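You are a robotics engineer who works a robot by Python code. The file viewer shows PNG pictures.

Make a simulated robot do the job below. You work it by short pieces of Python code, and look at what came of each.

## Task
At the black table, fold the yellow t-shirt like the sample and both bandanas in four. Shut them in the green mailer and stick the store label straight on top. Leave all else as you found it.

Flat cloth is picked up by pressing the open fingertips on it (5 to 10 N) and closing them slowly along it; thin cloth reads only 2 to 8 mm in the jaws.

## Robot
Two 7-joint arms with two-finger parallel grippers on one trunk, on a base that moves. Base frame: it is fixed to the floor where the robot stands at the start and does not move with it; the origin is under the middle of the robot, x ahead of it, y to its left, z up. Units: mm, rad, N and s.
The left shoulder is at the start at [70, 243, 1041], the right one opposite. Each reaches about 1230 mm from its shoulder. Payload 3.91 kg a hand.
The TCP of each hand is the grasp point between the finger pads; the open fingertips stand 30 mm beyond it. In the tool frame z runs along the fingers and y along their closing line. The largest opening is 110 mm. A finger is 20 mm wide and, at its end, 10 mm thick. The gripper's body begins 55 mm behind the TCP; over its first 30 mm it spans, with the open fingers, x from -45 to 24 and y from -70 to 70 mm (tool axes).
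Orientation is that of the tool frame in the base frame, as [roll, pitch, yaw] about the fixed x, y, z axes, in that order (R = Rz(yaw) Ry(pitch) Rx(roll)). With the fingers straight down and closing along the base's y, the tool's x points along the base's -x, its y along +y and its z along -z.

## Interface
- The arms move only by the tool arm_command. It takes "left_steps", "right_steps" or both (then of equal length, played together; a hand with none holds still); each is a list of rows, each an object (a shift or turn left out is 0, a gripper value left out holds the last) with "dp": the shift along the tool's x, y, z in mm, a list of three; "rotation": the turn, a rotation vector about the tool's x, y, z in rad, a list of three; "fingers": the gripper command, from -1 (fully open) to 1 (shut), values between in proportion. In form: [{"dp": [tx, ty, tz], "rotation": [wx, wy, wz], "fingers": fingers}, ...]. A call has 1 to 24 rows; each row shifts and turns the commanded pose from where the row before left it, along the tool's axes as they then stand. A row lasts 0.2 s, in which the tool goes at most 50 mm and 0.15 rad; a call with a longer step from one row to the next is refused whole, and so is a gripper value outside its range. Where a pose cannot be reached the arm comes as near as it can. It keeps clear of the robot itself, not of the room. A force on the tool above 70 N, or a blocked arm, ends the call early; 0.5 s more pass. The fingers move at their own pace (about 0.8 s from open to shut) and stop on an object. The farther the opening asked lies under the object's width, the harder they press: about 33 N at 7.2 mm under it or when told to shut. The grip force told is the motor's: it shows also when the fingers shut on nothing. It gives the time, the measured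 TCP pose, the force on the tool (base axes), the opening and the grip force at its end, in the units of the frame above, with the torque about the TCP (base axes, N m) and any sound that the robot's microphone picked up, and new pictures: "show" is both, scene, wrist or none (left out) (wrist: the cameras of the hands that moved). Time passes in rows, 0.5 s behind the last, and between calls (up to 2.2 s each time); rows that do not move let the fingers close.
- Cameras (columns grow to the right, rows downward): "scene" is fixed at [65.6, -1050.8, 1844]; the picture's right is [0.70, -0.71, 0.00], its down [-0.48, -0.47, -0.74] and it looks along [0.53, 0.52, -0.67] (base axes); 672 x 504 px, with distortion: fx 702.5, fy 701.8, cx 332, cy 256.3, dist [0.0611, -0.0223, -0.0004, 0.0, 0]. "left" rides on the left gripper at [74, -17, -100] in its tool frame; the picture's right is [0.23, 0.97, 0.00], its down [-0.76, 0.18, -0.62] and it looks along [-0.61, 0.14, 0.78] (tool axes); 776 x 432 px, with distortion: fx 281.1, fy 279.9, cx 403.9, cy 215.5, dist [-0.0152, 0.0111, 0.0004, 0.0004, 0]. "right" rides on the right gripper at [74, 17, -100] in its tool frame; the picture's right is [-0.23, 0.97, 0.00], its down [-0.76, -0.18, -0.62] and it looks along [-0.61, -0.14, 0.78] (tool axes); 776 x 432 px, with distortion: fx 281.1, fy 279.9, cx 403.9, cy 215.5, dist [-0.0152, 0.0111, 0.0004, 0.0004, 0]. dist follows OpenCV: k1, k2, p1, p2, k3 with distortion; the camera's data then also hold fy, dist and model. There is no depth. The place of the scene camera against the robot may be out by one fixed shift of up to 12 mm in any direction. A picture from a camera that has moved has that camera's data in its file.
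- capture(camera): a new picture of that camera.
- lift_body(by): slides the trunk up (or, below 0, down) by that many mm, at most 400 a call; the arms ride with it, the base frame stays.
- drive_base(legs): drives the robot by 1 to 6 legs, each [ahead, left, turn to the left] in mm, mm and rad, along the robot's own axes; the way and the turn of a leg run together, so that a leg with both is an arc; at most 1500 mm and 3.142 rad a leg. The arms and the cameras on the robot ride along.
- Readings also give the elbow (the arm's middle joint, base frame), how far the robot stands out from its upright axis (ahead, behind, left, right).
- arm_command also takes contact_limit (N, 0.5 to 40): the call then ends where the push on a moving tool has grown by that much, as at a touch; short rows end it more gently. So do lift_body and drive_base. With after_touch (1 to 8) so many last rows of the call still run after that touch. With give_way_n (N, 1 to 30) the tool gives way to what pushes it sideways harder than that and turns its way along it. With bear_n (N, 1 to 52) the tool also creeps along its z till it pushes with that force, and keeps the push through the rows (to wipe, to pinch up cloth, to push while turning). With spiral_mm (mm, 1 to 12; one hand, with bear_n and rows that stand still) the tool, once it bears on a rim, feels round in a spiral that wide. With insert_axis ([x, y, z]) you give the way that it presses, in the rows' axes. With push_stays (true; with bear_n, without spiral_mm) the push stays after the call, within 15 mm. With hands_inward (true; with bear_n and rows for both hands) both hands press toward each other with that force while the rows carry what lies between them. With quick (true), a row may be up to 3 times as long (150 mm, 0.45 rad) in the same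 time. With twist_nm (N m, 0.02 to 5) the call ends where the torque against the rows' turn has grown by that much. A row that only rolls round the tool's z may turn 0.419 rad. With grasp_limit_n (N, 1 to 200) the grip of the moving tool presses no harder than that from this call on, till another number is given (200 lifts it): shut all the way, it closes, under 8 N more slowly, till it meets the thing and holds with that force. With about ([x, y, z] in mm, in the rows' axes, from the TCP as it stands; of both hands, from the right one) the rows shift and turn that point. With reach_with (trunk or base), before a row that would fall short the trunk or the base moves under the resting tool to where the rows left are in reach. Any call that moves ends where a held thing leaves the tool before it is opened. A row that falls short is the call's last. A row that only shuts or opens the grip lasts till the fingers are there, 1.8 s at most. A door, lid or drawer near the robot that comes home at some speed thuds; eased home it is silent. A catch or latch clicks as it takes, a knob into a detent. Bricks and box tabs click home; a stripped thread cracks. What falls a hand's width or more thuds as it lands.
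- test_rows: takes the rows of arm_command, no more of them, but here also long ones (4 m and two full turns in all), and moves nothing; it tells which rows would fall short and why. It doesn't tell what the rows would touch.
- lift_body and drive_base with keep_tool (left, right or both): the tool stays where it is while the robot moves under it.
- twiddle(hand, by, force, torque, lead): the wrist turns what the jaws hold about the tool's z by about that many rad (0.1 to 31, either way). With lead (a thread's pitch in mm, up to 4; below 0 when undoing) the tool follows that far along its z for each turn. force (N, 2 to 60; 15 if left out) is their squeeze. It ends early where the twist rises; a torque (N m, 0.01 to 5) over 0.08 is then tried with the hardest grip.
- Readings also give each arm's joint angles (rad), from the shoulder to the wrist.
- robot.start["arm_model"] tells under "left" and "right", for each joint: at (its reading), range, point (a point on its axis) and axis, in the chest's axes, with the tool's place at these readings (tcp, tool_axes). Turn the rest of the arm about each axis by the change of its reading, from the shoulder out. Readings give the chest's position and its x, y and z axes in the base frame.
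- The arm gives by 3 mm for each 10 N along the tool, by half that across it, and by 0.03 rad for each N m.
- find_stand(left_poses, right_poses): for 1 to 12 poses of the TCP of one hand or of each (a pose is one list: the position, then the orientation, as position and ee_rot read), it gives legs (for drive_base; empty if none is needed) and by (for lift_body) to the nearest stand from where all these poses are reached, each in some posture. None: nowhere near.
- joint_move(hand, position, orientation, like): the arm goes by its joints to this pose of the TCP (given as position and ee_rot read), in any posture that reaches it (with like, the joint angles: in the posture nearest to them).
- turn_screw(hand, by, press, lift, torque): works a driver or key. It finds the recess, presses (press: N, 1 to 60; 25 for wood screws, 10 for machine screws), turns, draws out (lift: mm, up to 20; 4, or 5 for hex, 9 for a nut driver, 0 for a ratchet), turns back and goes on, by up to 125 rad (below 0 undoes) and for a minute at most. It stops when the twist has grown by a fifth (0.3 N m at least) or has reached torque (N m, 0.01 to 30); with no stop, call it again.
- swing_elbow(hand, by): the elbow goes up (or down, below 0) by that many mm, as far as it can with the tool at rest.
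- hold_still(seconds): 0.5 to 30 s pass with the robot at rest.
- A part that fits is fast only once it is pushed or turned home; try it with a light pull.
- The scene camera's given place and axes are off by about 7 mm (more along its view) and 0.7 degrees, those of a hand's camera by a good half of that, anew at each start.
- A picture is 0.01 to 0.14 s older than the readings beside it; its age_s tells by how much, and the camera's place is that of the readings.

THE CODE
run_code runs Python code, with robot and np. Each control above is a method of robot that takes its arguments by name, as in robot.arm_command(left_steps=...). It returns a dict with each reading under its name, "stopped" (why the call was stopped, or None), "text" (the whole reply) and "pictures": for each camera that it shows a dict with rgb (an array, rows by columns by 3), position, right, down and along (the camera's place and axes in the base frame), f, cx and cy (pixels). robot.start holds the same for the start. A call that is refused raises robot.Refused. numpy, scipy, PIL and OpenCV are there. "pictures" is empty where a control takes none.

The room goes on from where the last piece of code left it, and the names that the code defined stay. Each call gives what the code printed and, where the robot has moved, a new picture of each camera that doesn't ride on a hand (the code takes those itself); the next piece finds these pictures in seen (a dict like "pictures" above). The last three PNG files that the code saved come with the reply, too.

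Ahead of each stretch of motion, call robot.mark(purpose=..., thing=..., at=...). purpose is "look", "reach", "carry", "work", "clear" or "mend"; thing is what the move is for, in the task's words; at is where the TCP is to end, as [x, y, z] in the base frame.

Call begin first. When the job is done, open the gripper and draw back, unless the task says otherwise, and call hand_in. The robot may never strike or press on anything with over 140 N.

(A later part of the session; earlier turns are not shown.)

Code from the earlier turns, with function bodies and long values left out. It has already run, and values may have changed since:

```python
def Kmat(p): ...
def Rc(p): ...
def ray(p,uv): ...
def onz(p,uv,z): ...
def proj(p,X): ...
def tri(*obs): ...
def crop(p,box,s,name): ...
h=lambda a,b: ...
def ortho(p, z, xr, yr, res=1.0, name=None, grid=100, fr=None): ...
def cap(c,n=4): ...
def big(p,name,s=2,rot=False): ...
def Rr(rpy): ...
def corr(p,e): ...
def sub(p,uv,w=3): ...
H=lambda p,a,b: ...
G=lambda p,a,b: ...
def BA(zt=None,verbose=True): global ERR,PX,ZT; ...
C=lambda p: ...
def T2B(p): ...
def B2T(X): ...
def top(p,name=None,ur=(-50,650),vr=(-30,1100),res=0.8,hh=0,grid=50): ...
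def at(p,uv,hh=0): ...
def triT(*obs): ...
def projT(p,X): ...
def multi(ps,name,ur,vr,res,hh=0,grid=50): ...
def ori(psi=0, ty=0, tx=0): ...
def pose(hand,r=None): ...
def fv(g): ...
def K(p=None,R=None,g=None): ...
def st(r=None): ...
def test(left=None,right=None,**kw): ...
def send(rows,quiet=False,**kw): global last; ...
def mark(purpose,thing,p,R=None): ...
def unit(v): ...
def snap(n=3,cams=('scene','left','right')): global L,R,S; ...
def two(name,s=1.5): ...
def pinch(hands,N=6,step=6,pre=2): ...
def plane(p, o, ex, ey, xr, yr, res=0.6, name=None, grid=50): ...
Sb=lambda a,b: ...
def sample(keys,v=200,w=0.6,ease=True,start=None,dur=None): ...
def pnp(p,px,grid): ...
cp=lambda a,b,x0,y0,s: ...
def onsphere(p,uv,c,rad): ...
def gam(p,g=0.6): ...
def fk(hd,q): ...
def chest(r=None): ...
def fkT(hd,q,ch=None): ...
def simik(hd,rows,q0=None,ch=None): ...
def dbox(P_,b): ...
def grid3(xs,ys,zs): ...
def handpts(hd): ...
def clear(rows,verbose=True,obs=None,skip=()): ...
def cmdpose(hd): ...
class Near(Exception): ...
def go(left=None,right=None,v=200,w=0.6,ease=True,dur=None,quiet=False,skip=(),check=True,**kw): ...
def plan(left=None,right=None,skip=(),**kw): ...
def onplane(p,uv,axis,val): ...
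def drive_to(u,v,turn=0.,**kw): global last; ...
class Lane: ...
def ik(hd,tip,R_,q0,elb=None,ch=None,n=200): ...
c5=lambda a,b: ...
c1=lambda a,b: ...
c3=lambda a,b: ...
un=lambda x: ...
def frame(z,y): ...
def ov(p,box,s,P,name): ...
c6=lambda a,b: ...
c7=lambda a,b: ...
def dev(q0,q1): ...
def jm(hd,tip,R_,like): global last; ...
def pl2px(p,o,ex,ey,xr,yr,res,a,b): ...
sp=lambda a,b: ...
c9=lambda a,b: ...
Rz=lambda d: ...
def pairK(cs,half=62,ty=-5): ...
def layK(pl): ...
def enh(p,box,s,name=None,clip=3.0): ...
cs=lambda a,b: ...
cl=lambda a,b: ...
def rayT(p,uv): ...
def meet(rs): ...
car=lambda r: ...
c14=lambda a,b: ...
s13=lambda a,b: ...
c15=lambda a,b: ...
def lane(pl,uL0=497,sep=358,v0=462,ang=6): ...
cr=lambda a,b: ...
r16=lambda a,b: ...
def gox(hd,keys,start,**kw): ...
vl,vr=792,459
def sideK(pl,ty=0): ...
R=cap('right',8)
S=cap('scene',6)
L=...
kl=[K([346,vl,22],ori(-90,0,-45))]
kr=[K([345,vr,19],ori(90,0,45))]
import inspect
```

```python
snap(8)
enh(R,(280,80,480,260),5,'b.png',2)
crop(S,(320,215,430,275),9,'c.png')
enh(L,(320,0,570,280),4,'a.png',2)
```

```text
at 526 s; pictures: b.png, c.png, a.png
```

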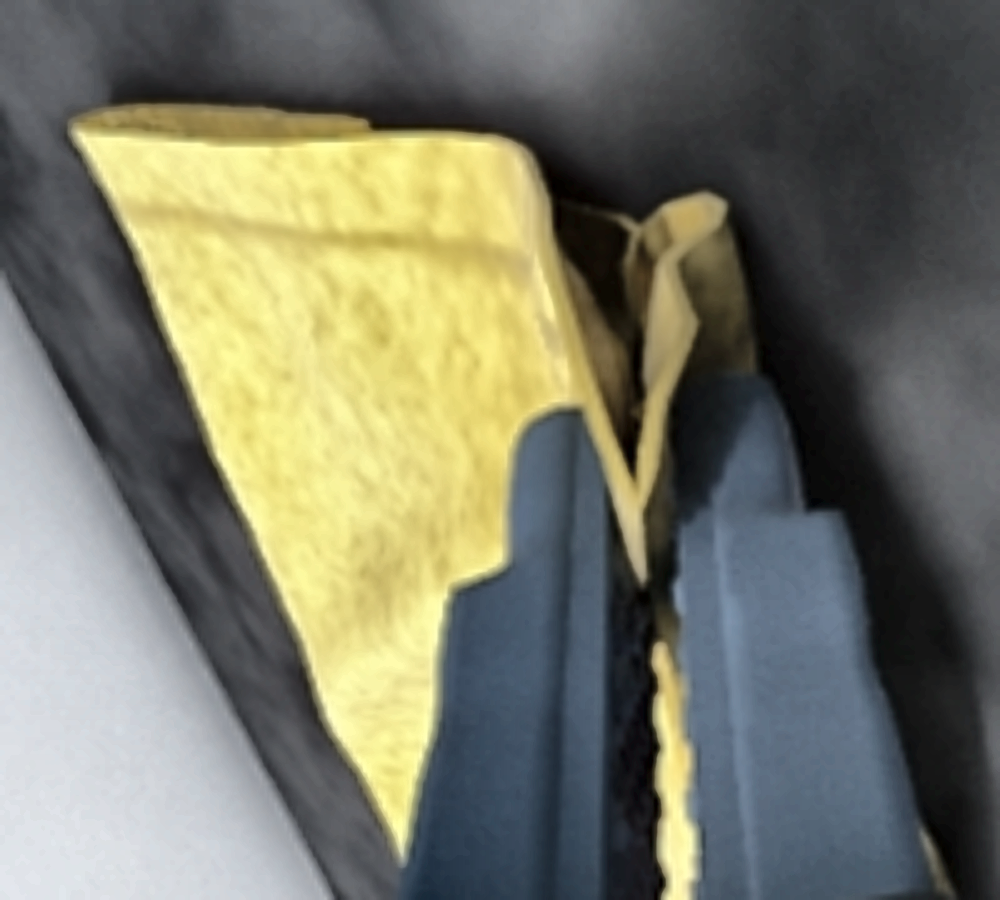

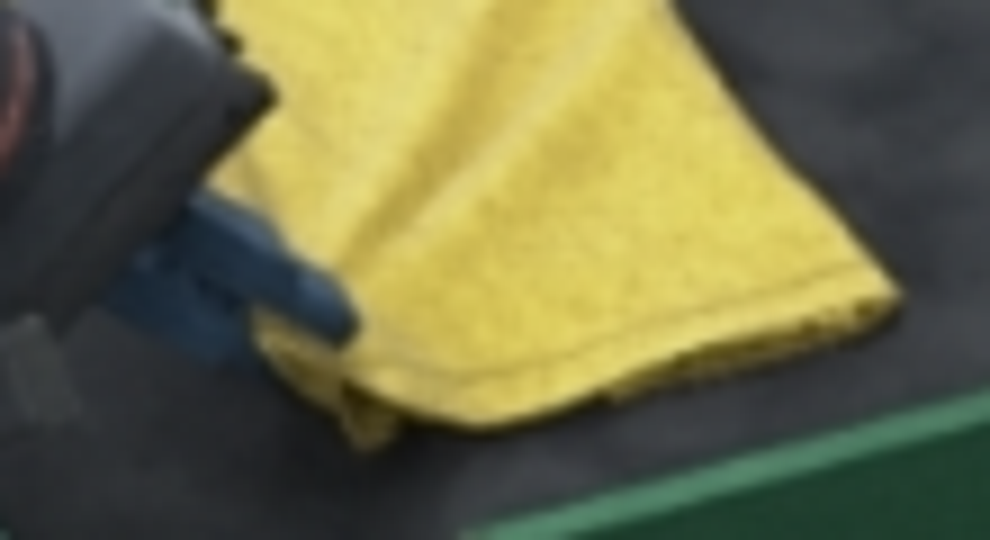

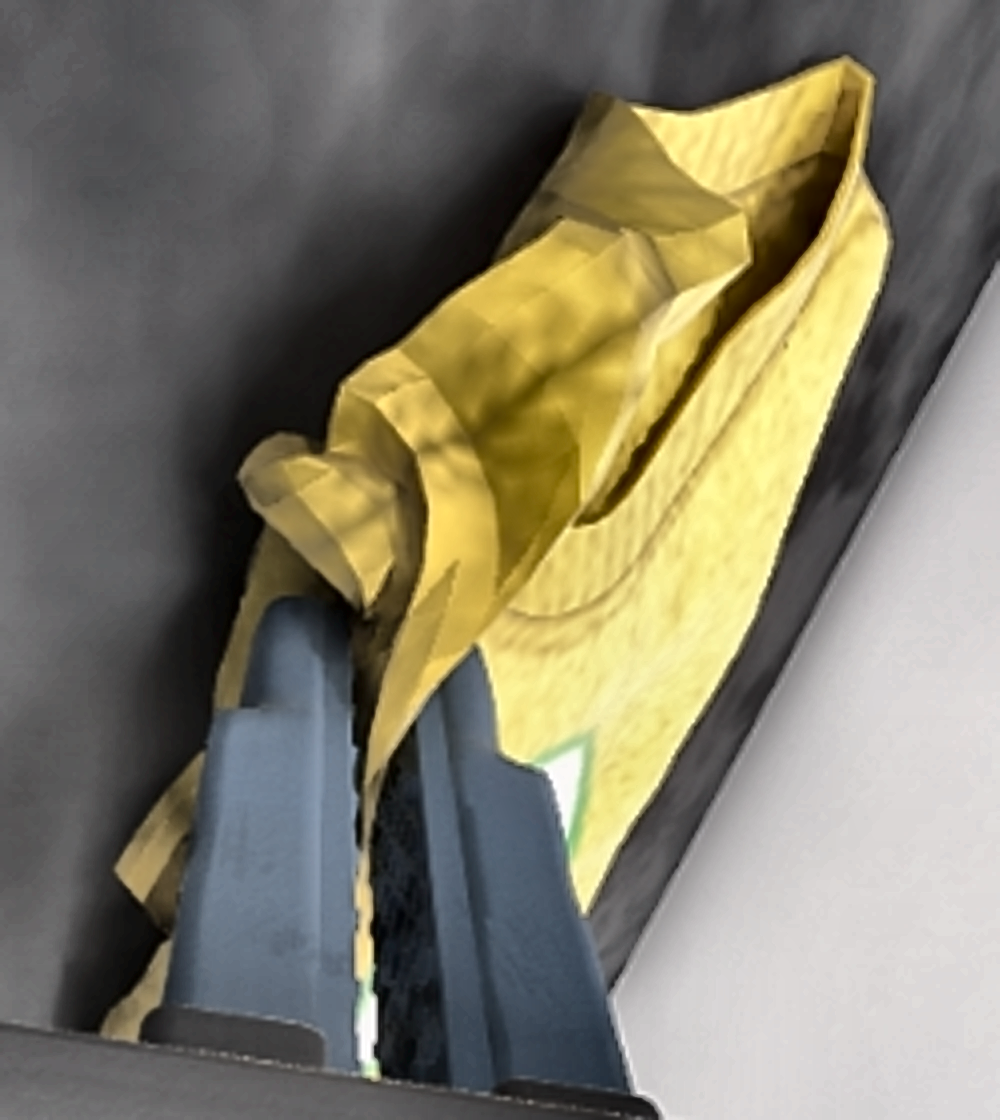

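```python
mark('clear','yellow t-shirt',np.array([275,vl,80]),ori(-90,0,-35))
go(left=[K([346,vl,23],ori(-90,0,-45),28)],right=[K([345,vr,21],ori(90,0,45),28)],dur=0.6,quiet=True)
kl=[K([322,vl,29],ori(-90,0,-45),28),K([296,vl,42],ori(-90,0,-43),30),K([278,vl,85],ori(-90,0,-35),45)]
kr=[K([321,vr,27],ori(90,0,45),28),K([295,vr,40],ori(90,0,43),30),K([275,vr,85],ori(90,0,35),45)]
go(left=kl,right=kr,v=70,w=0.5)
```

```text
Traceback (most recent call last):
  File "code182", line 2, in <module>
    go(left=[K([346,vl,23],ori(-90,0,-45),28)],right=[K([345,vr,21],ori(90,0,45),28)],dur=0.6,quiet=True)
    ~~^^^^^^^^^^^^^^^^^^^^^^^^^^^^^^^^^^^^^^^^^^^^^^^^^^^^^^^^^^^^^^^^^^^^^^^^^^^^^^^^^^^^^^^^^^^^^^^^^^^
  File "code57", line 41, in go
    rows,_=sample(keys,v,w,ease,dur=dur); bad=clear(rows,False,skip=skip)
           ~~~~~~^^^^^^^^^^^^^^^^^^^^^^^
  File "code29", line 8, in sample
    return _sample(keys,v,w,ease,start or {hd:cmdpose(hd) for hd in keys},dur)
  File "code9", line 26, in sample
    if dur is not None and dur[i]: t=max(t,dur[i])
                           ~~~^^^
TypeError: 'float' object is not subscriptable
at 526 s; pictures: none, as the robot has not moved
```

```python
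snap(6)
two('a.png',1.2)
crop(S,(260,130,450,280),5,'b.png')
multi([S,L,R],'c.png',(250,600),(380,930),1.0,hh=5)
```

```text
at 526 s; pictures: a.png, b.png, c.png
```

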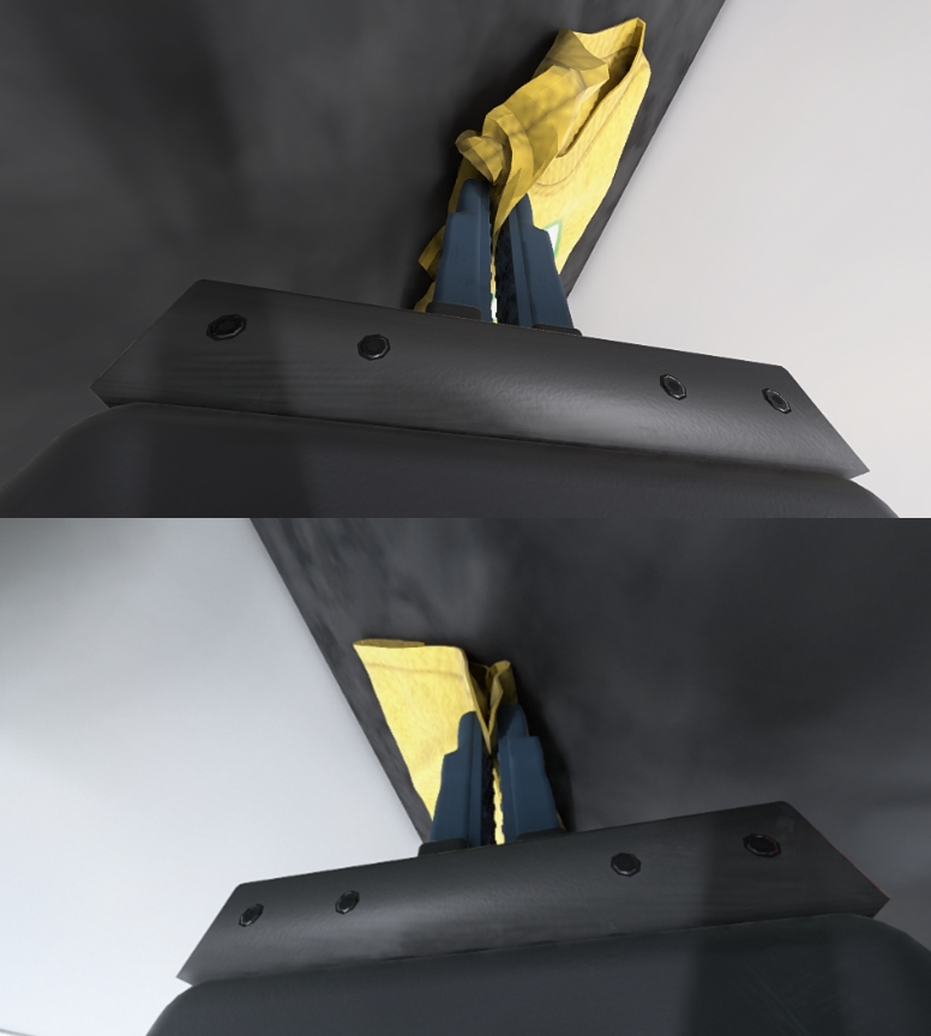

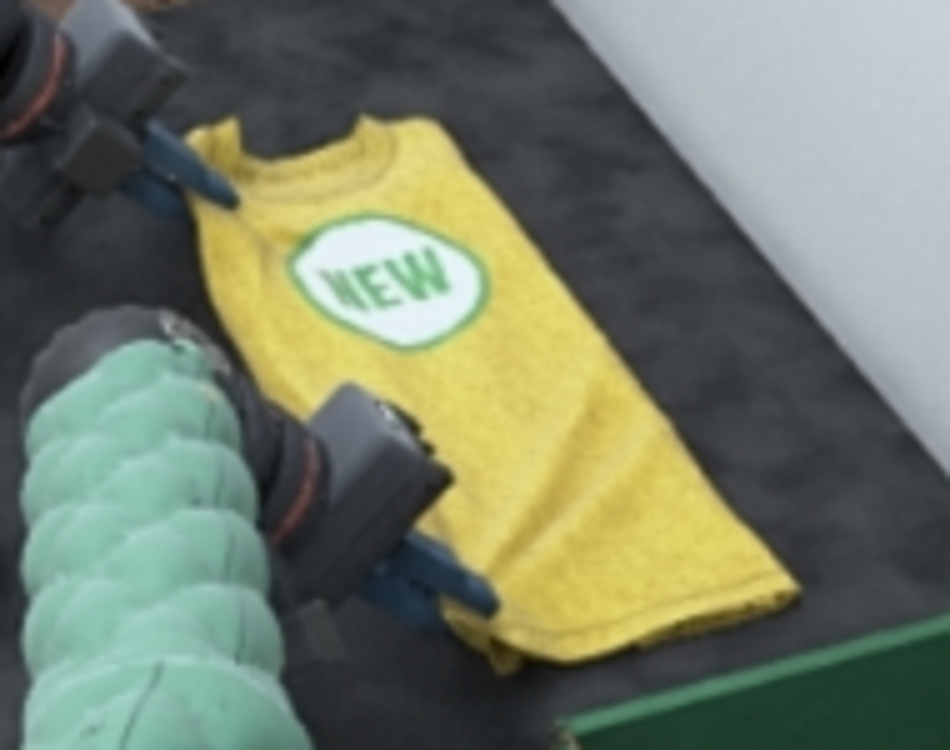

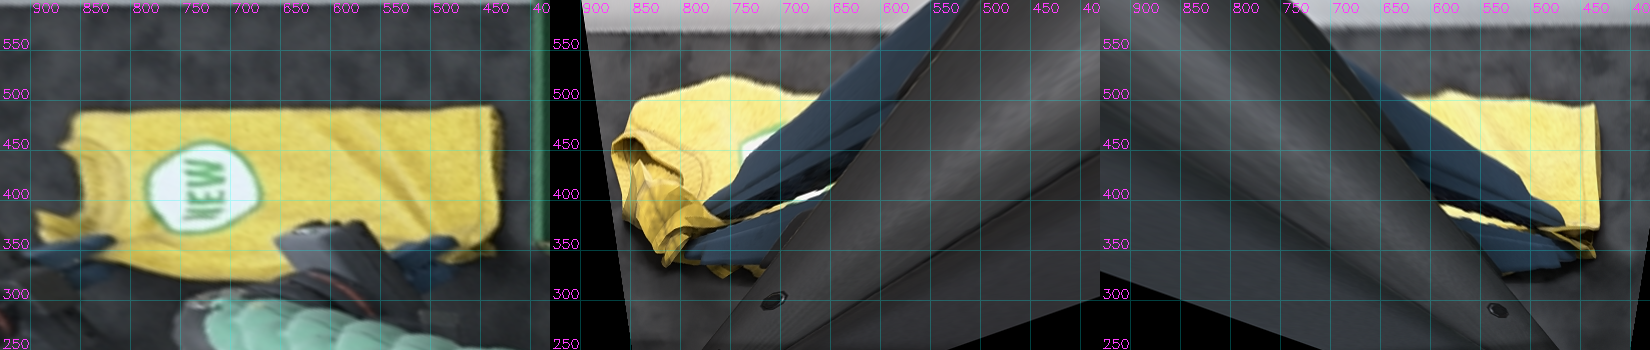

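```python
kl=[K([346,vl,23],ori(-90,0,-45),28),K([322,vl,29],ori(-90,0,-45),28),K([296,vl,42],ori(-90,0,-43),30),K([278,vl,85],ori(-90,0,-35),45)]
kr=[K([345,vr,21],ori(90,0,45),28),K([321,vr,27],ori(90,0,45),28),K([295,vr,40],ori(90,0,43),30),K([275,vr,85],ori(90,0,35),45)]
go(left=kl,right=kr,v=70,w=0.5,dur=[0.8,0,0,0])
```

```text
l tip [277.9 792.2  84.9] z [ 0.58  0.   -0.82] x [-0.  1. -0.] gap 46.0 gf 0.0 F [0.2 0.5 0.1] elb [ -93. 1222.  372.] j [1.8, 0.96, -1.92, 2.12, 0.98, -1.16, -0.23]
r tip [274.3 459.1  84.8] z [ 0.57 -0.   -0.82] x [-0. -1.  0.] gap 43.4 gf 0.0 F [-0.4 -0.5 -0.8] elb [-11.  -8. 376.] j [1.75, 0.7, -1.86, 2.08, 0.97, -1.26, -0.06]
clock: 529.2 | left joints allow a turn about the tool's z of: [2.967, -3.491] | right joints allow a turn about the tool's z of: [4.538, -3.316] | stops so far: 1 | stopped: None | chest z 1111.1
at 529 s; pictures: scene
```

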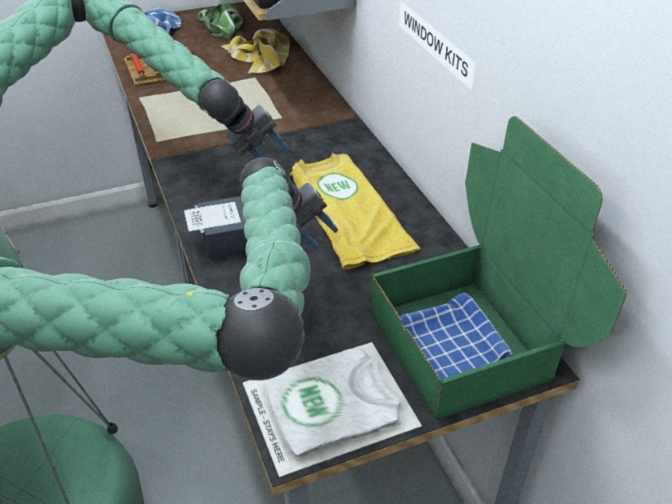

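```python
snap(6)
two('a.png',1.2)
crop(S,(260,130,450,280),5,'b.png')
multi([S,L,R],'c.png',(250,600),(380,930),1.0,hh=5)
```

```text
at 529 s; pictures: a.png, b.png, c.png
```

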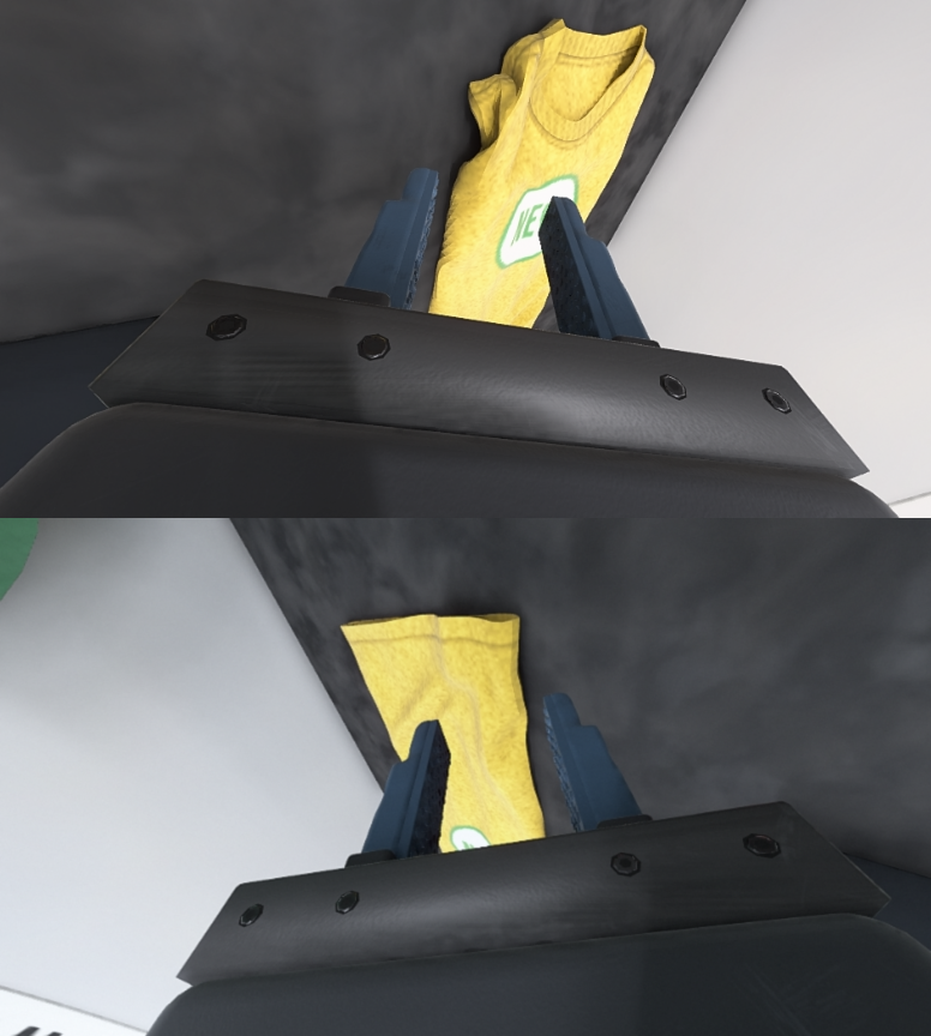

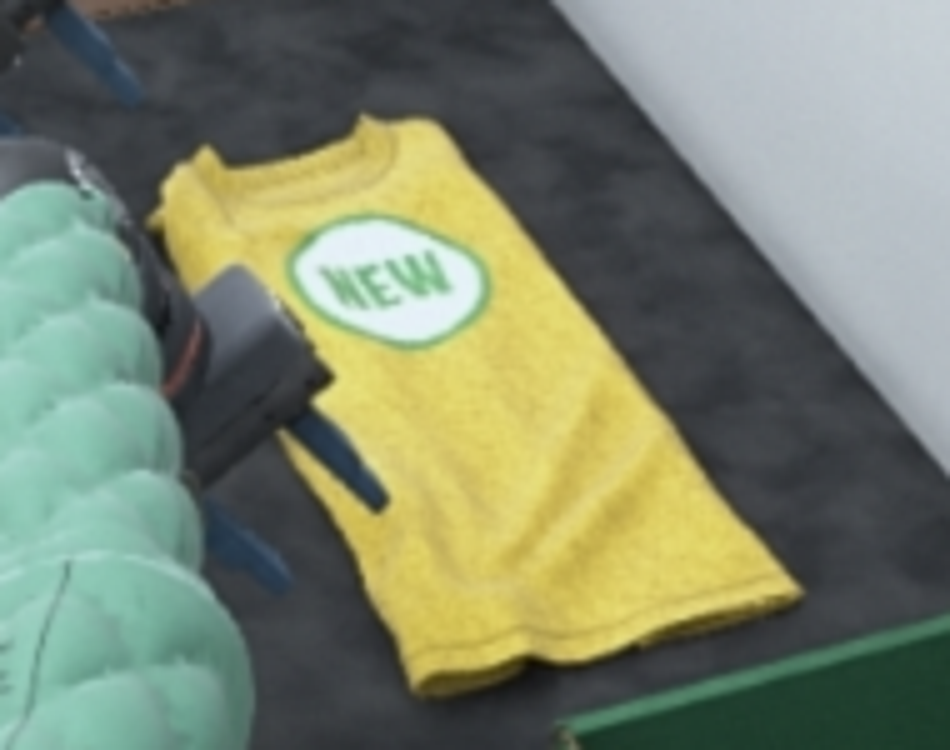

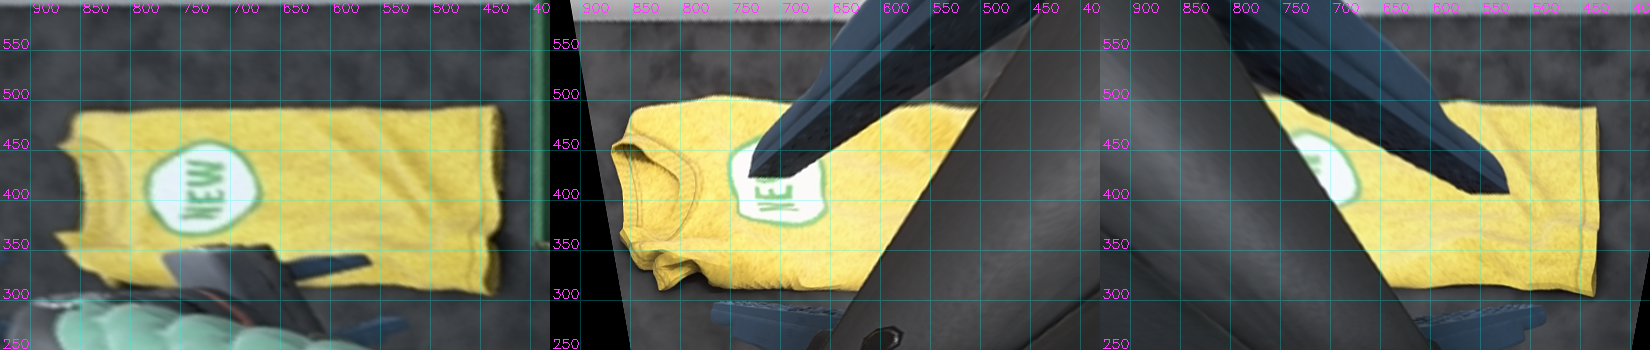

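```python
vm=649
kl=[K([385,745,120],ori(-135,-3,-17),70),K([462,vm+6,70],ori(-177,-5,-1),90),K([465,vm,30],ori(-180,-5),90)]
kr=[K([300,540,118],ori(45,-3,17),70),K([335,vm-6,70],ori(3,-5,1),90),K([337,vm,30],ori(0,-5),90)]
if plan(kl,kr):
    mark('reach','yellow t-shirt',np.array([465,vm,5]),ori(-180,-5))
    go(left=kl,right=kr,v=180,w=0.65)
    snap(3); two('a.png',1.2); multi([S,L,R],'c.png',(250,600),(380,930),1.0,hh=5)
```

```text
near: {} end q/elbow/min elbow h: {'left': ([1.66, 0.36, -1.86, 1.13, 1.81, -1.44, -2.4], [90.0, 957.0, 342.0], 342), 'right': ([1.56, 0.28, -1.64, 1.47, 1.47, -1.46, 1.19], [93.0, 203.0, 297.0], 297)}
16 rows: every row is in reach
l tip [465.3 649.1  29.8] z [-0.09 -0.   -1.  ] x [ 1.   -0.   -0.09] gap 89.1 gf 0.0 F [-0.1  0.3  0.6] elb [ 85. 957. 347.] j [1.67, 0.36, -1.85, 1.13, 1.81, -1.44, -2.4]
r tip [336.8 649.3  28.4] z [ 0.09 -0.   -1.  ] x [-1.   -0.   -0.09] gap 88.3 gf 0.1 F [ 0.  -0.3 -0.2] elb [ 90. 200. 299.] j [1.56, 0.28, -1.65, 1.49, 1.47, -1.46, 1.21]
clock: 532.7 | left joints allow a turn about the tool's z of: [0.524, -5.585] | right joints allow a turn about the tool's z of: [1.745, -4.189] | stops so far: 1 | stopped: None | chest z 1110.4
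at 533 s; pictures: scene, a.png, c.png
```

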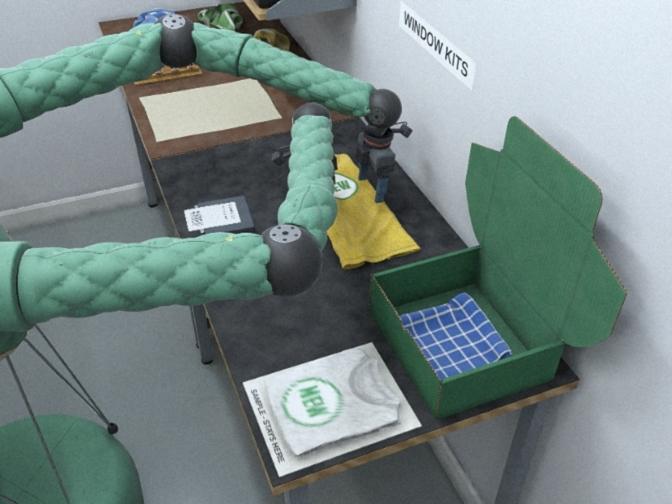

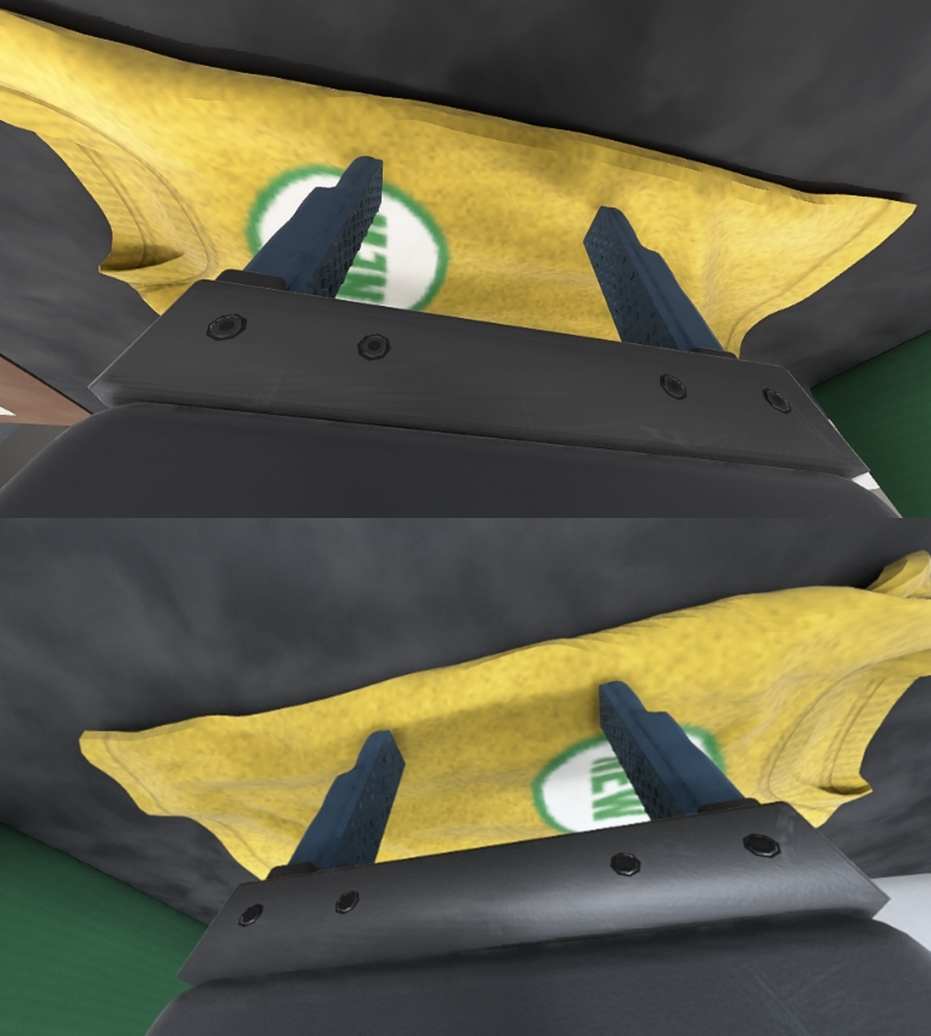

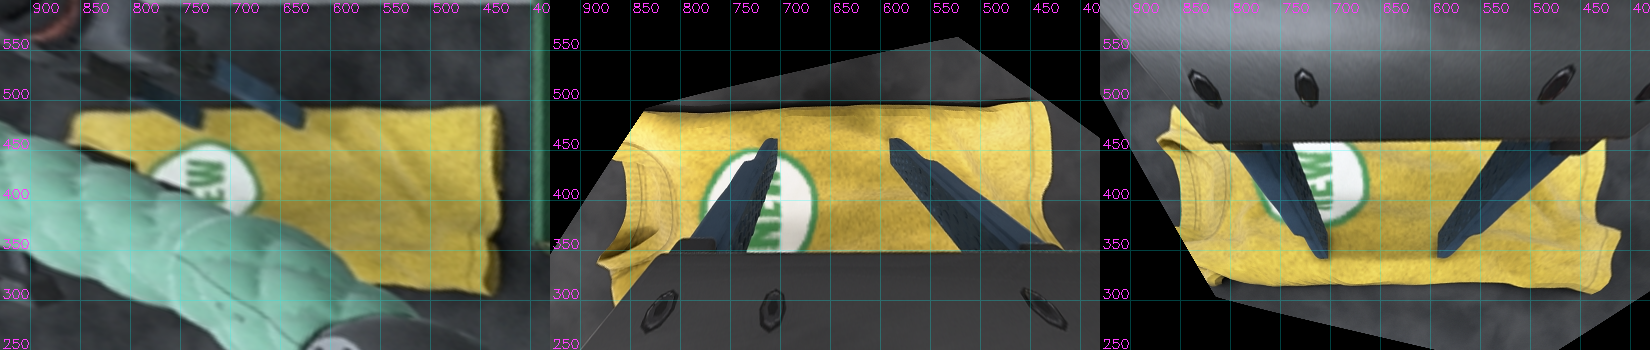

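```python
vm=646
go(left=[K([465,vm,6],ori(-180,-5))],right=[K([339,vm,6],ori(0,-5))],v=60,quiet=True)
pinch(['left','right'],N=8,pre=2,step=7)
snap(3); two('a.png',1.2); crop(S,(260,130,450,280),5,'b.png')
```

```text
l tip [464.9 646.2   0.8] z [-0.09 -0.   -1.  ] x [ 1.    0.01 -0.09] gap 7.5 gf 20.4 F [-0.6  1.1  7.5] elb [ 89. 952. 326.] j [1.63, 0.35, -1.84, 1.11, 1.79, -1.42, -2.4]
r tip [339.8 645.7   0.1] z [ 0.09 -0.   -1.  ] x [-1.   -0.01 -0.09] gap 7.6 gf 23.3 F [-0.7 -1.2  8.2] elb [ 89. 199. 280.] j [1.52, 0.28, -1.66, 1.48, 1.44, -1.44, 1.2]
clock: 537.5 | left joints allow a turn about the tool's z of: [0.524, -5.585] | right joints allow a turn about the tool's z of: [1.745, -4.189] | stops so far: 1 | stopped: None | chest z 1110.6
at 538 s; pictures: scene, a.png, b.png
```

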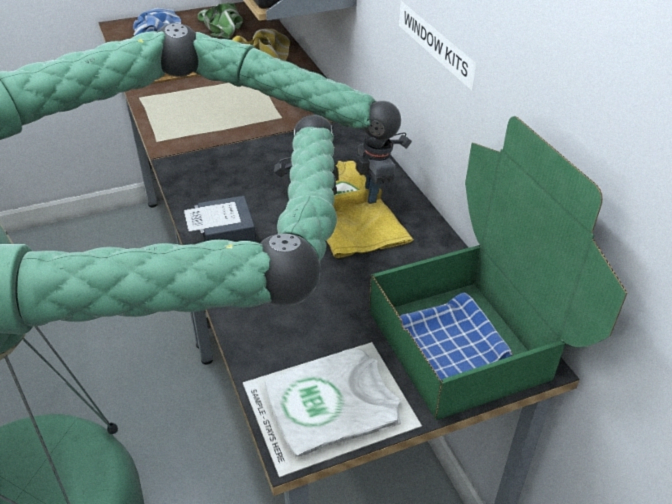

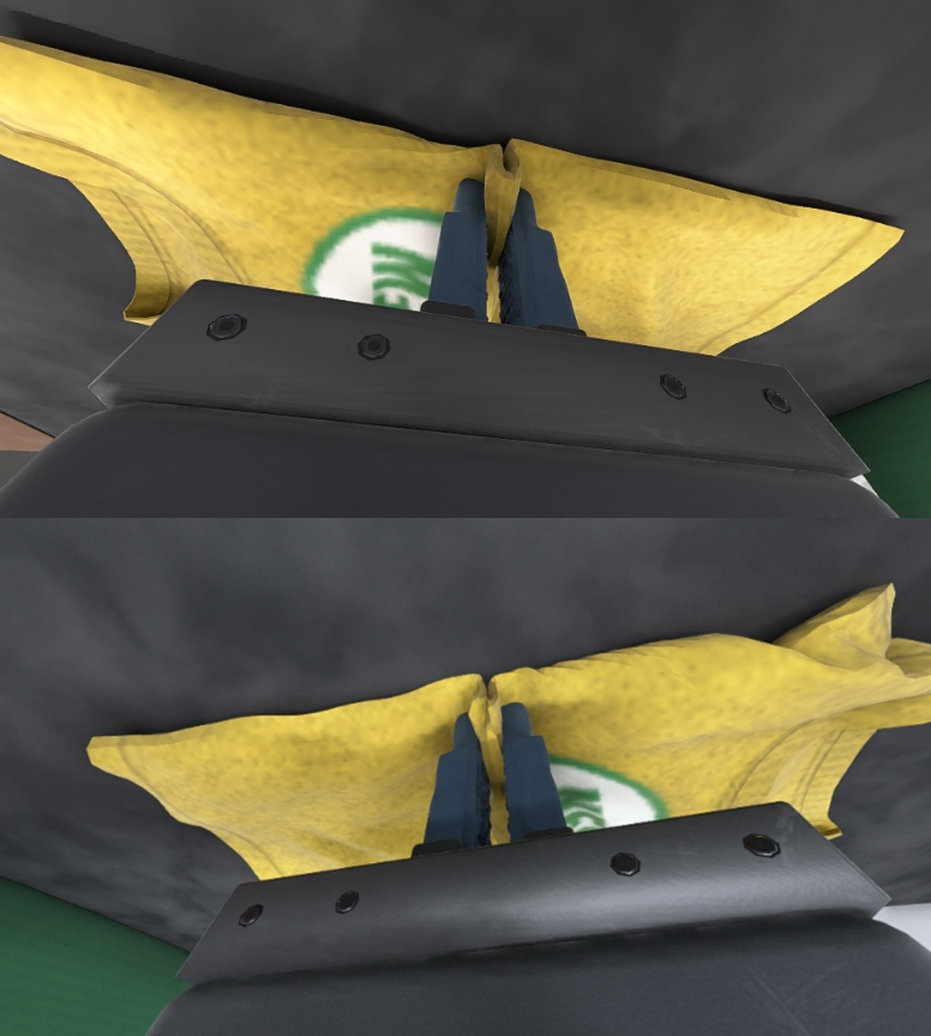

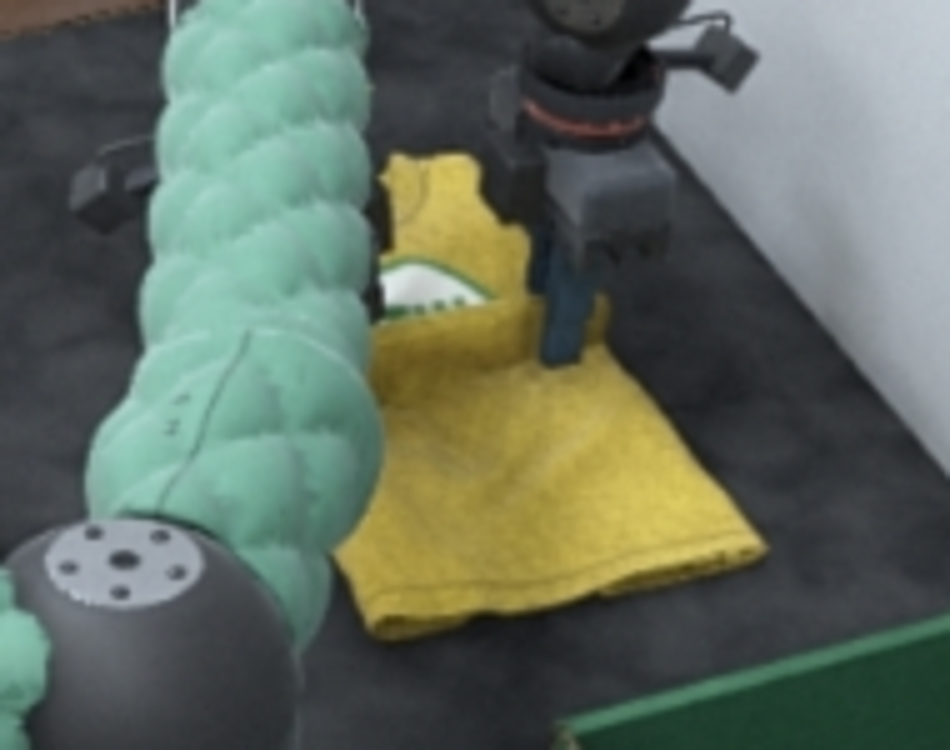

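```python
kl,kr=pairK([(402,646,60,0),(402,646,150,0),(400,644,225,2)],half=63)
mark('work','yellow t-shirt',np.array([463,644,225]),ori(-180,-5))
go(left=kl,right=kr,v=80,w=0.4)
```

```text
l tip [463.2 644.9 225.5] z [-0.09 -0.   -1.  ] x [ 1.    0.02 -0.09] gap 7.3 gf 20.8 F [-0.   0.1 -0.1] elb [ 73. 951. 438.] j [1.84, 0.35, -1.77, 1.1, 1.89, -1.65, -2.38]
r tip [337.  641.1 225.3] z [ 0.09  0.   -1.  ] x [-1.   -0.03 -0.09] gap 7.5 gf 23.3 F [ 0.1 -0.5 -0.2] elb [ 82. 195. 393.] j [1.73, 0.29, -1.51, 1.47, 1.62, -1.64, 1.14]
clock: 541.2 | left joints allow a turn about the tool's z of: [0.524, -5.585] | right joints allow a turn about the tool's z of: [1.92, -4.014] | stops so far: 1 | stopped: None | chest z 1111.8
at 542 s; pictures: scene
```

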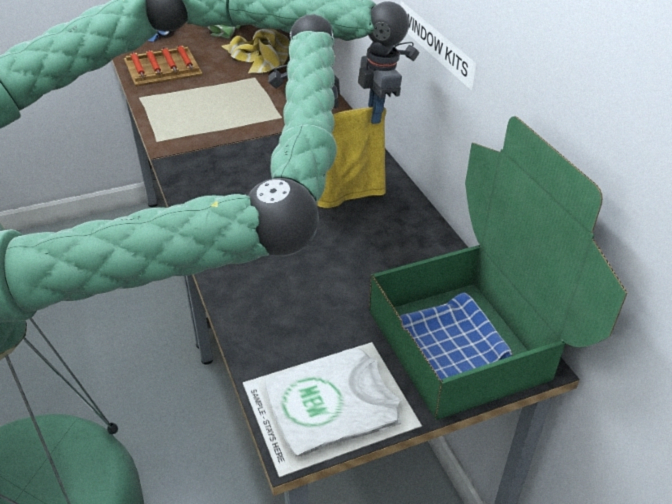

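```python
snap(6); two('a.png',1.2); crop(S,(290,90,450,250),6,'b.png')
```

```text
at 542 s; pictures: a.png, b.png
```

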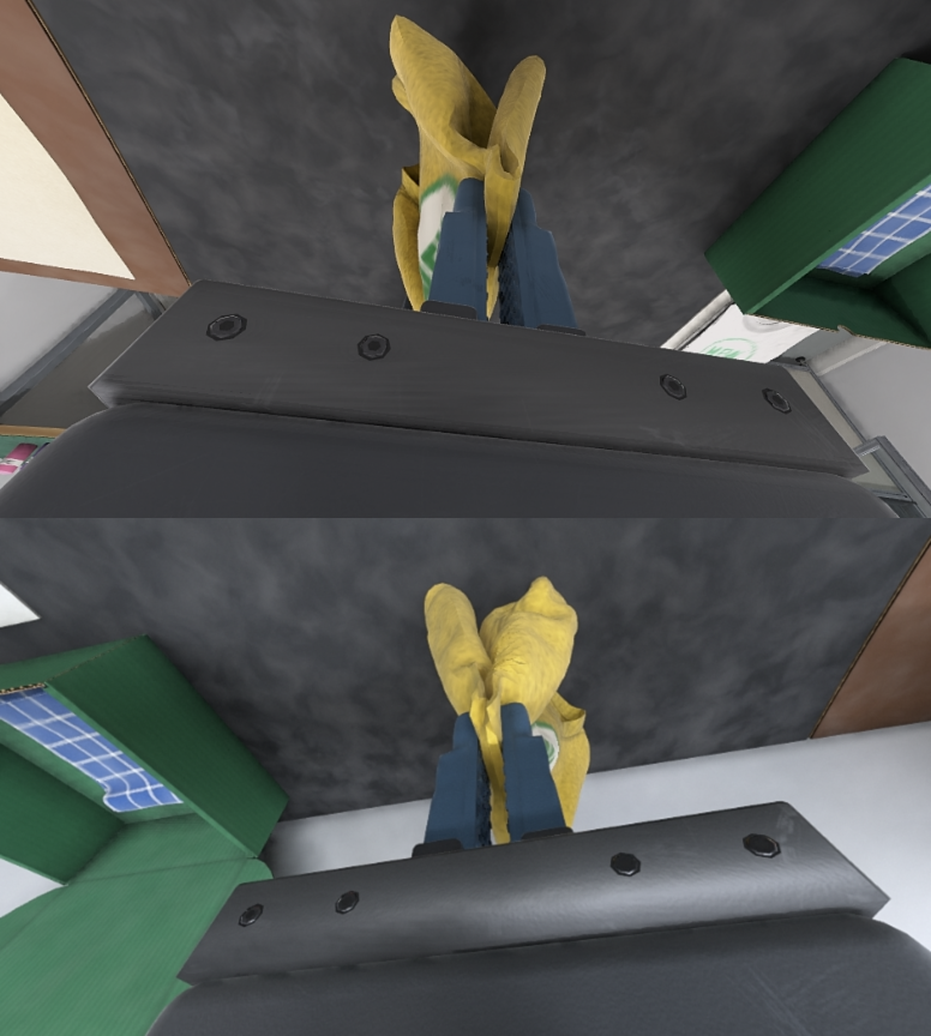

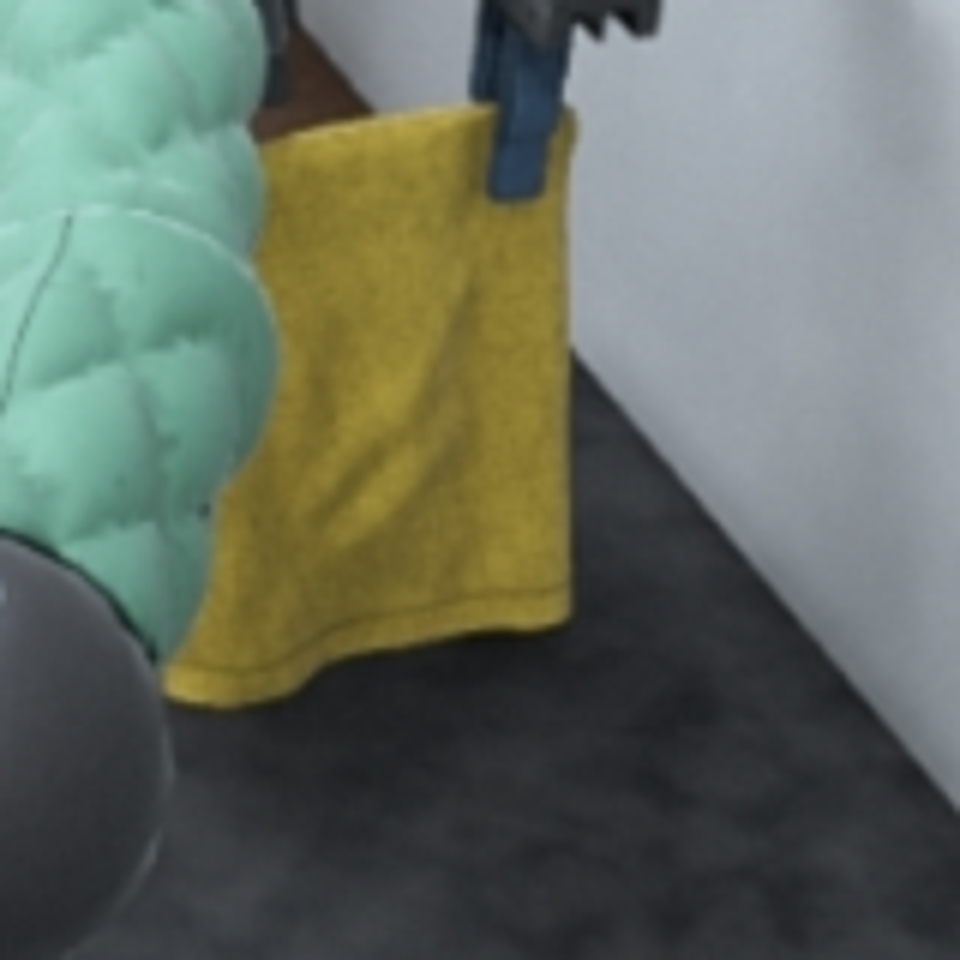

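```python
kl,kr=pairK([(404,600,275,22),(410,500,312,52),(416,390,322,78),(420,310,322,90)],half=63)
if plan(kl,kr):
    mark('carry','yellow t-shirt',np.array([420,222,322]),ori(-90,-5))
    go(left=kl,right=kr,v=130,w=0.45)
```

```text
near: {} end q/elbow/min elbow h: {'left': ([1.97, -0.02, -1.83, 0.89, 2.09, -1.55, -0.69], [76.0, 756.0, 504.0], 438), 'right': ([1.75, 0.67, -1.4, 1.23, 1.68, -1.83, -0.99], [2.0, 9.0, 394.0], 394)}
15 rows: every row is in reach
l tip [420.9 372.3 321. ] z [ 0.   -0.08 -1.  ] x [-0.    1.   -0.08] gap 7.2 gf 19.8 F [0.3 0.2 0. ] elb [ 69. 764. 510.] j [1.97, 0.0, -1.82, 0.93, 2.08, -1.55, -0.67]
r tip [420.5 244.8 320.7] z [-0.    0.09 -1.  ] x [ 0.   -1.   -0.09] gap 7.3 gf 22.1 F [-0.1  0.2  0.2] elb [-10.  -1. 393.] j [1.75, 0.69, -1.39, 1.27, 1.69, -1.84, -0.96]
clock: 547.6 | left joints allow a turn about the tool's z of: [2.269, -3.84] | right joints allow a turn about the tool's z of: [4.014, -1.92] | stops so far: 1 | stopped: None | chest z 1111.0
at 548 s; pictures: scene
```

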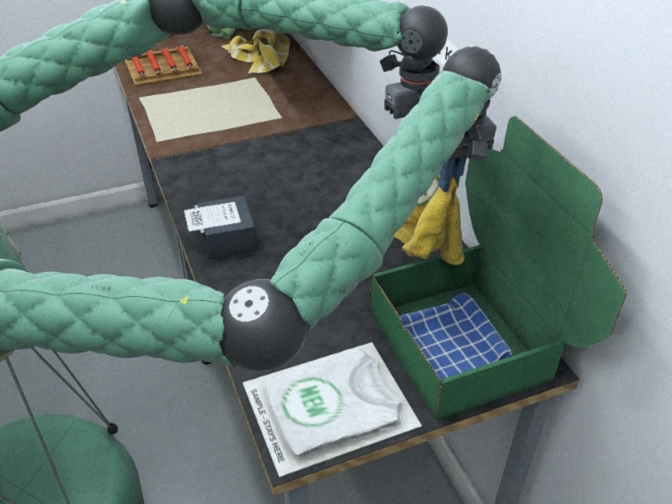

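```python
mark('carry','yellow t-shirt',np.array([420,222,322]),ori(-90,-5))
drive_to(-504,415)
```

```text
base [-504.  416.] -0.014
l tip [421.2 222.5 320.9] z [ 0.   -0.08 -1.  ] x [-0.    1.   -0.08] gap 7.2 gf 19.7 F [ 0.5  0.9 -0.2] elb [ 69. 615. 510.] j [1.97, 0.0, -1.82, 0.93, 2.08, -1.55, -0.67]
r tip [420.9  95.  320.7] z [-0.    0.09 -1.  ] x [ 0.   -1.   -0.09] gap 7.3 gf 22.3 F [-0.3  0.2  0.1] elb [  -9. -150.  393.] j [1.75, 0.69, -1.39, 1.27, 1.69, -1.84, -0.96]
clock: 550.6 | stops so far: 1 | stopped: None | chest z 1111.0
at 551 s; pictures: scene
```

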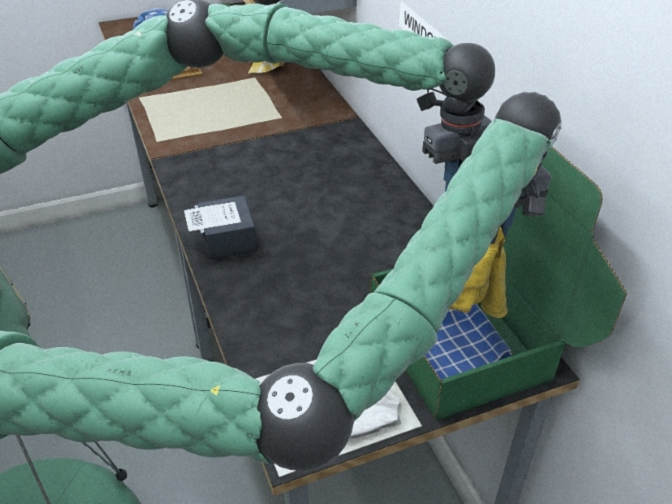

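```python
snap(6); two('a.png',1.3); crop(S,(370,130,600,420),3.5,'b.png')
```

```text
Traceback (most recent call last):
  File "code192", line 1, in <module>
    snap(6); two('a.png',1.3); crop(S,(370,130,600,420),3.5,'b.png')
                               ~~~~^^^^^^^^^^^^^^^^^^^^^^^^^^^^^^^^^
  File "code2", line 33, in crop
    im=Image.fromarray(p['rgb']).crop(box); im=im.resize((im.width*s,im.height*s),Image.BICUBIC); im.save(name); return im
                                               ~~~~~~~~~^^^^^^^^^^^^^^^^^^^^^^^^^^^^^^^^^^^^^^^^
TypeError: 'float' object cannot be interpreted as an integer
at 552 s; pictures: a.png
```

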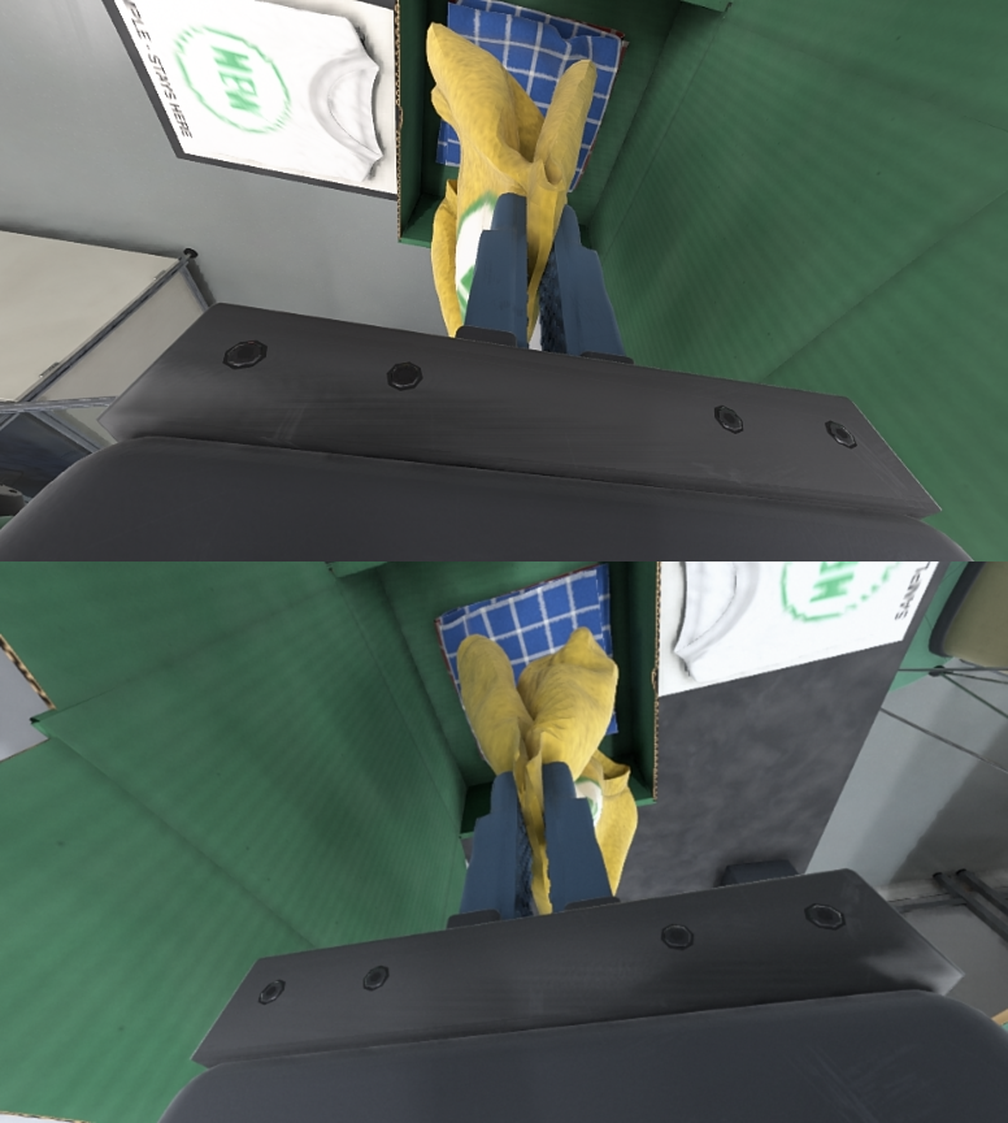

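```python
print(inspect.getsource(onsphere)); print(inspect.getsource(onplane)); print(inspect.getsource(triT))
crop(S,(430,200,540,340),7,'b.png')
for nm,p,uv,vv in [('hemR',R,(361,58),70),('shR',R,(448,52),75),('hemL',L,(450,47),248),('shL',L,(335,20),248)]:
    print(nm,onplane(p,uv,np.array([0,vv,0.]),np.array([0,1.,0])).round())
print('collarL',triT((L,(347,139)),(R,(483,158))))
```

```text
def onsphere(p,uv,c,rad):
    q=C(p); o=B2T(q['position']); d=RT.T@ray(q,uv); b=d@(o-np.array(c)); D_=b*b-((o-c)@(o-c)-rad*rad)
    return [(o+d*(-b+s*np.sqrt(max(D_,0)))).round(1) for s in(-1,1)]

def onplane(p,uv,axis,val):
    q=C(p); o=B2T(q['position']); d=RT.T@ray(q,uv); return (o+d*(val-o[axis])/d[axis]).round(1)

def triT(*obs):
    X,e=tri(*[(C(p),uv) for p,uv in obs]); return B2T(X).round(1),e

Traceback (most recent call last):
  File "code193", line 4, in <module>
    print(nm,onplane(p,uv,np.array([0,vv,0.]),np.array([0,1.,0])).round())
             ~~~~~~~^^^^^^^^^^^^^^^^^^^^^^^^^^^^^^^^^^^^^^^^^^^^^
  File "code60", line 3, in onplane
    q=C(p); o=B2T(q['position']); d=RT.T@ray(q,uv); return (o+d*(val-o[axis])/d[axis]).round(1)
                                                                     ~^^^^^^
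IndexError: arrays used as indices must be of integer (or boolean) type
at 552 s; pictures: b.png
```

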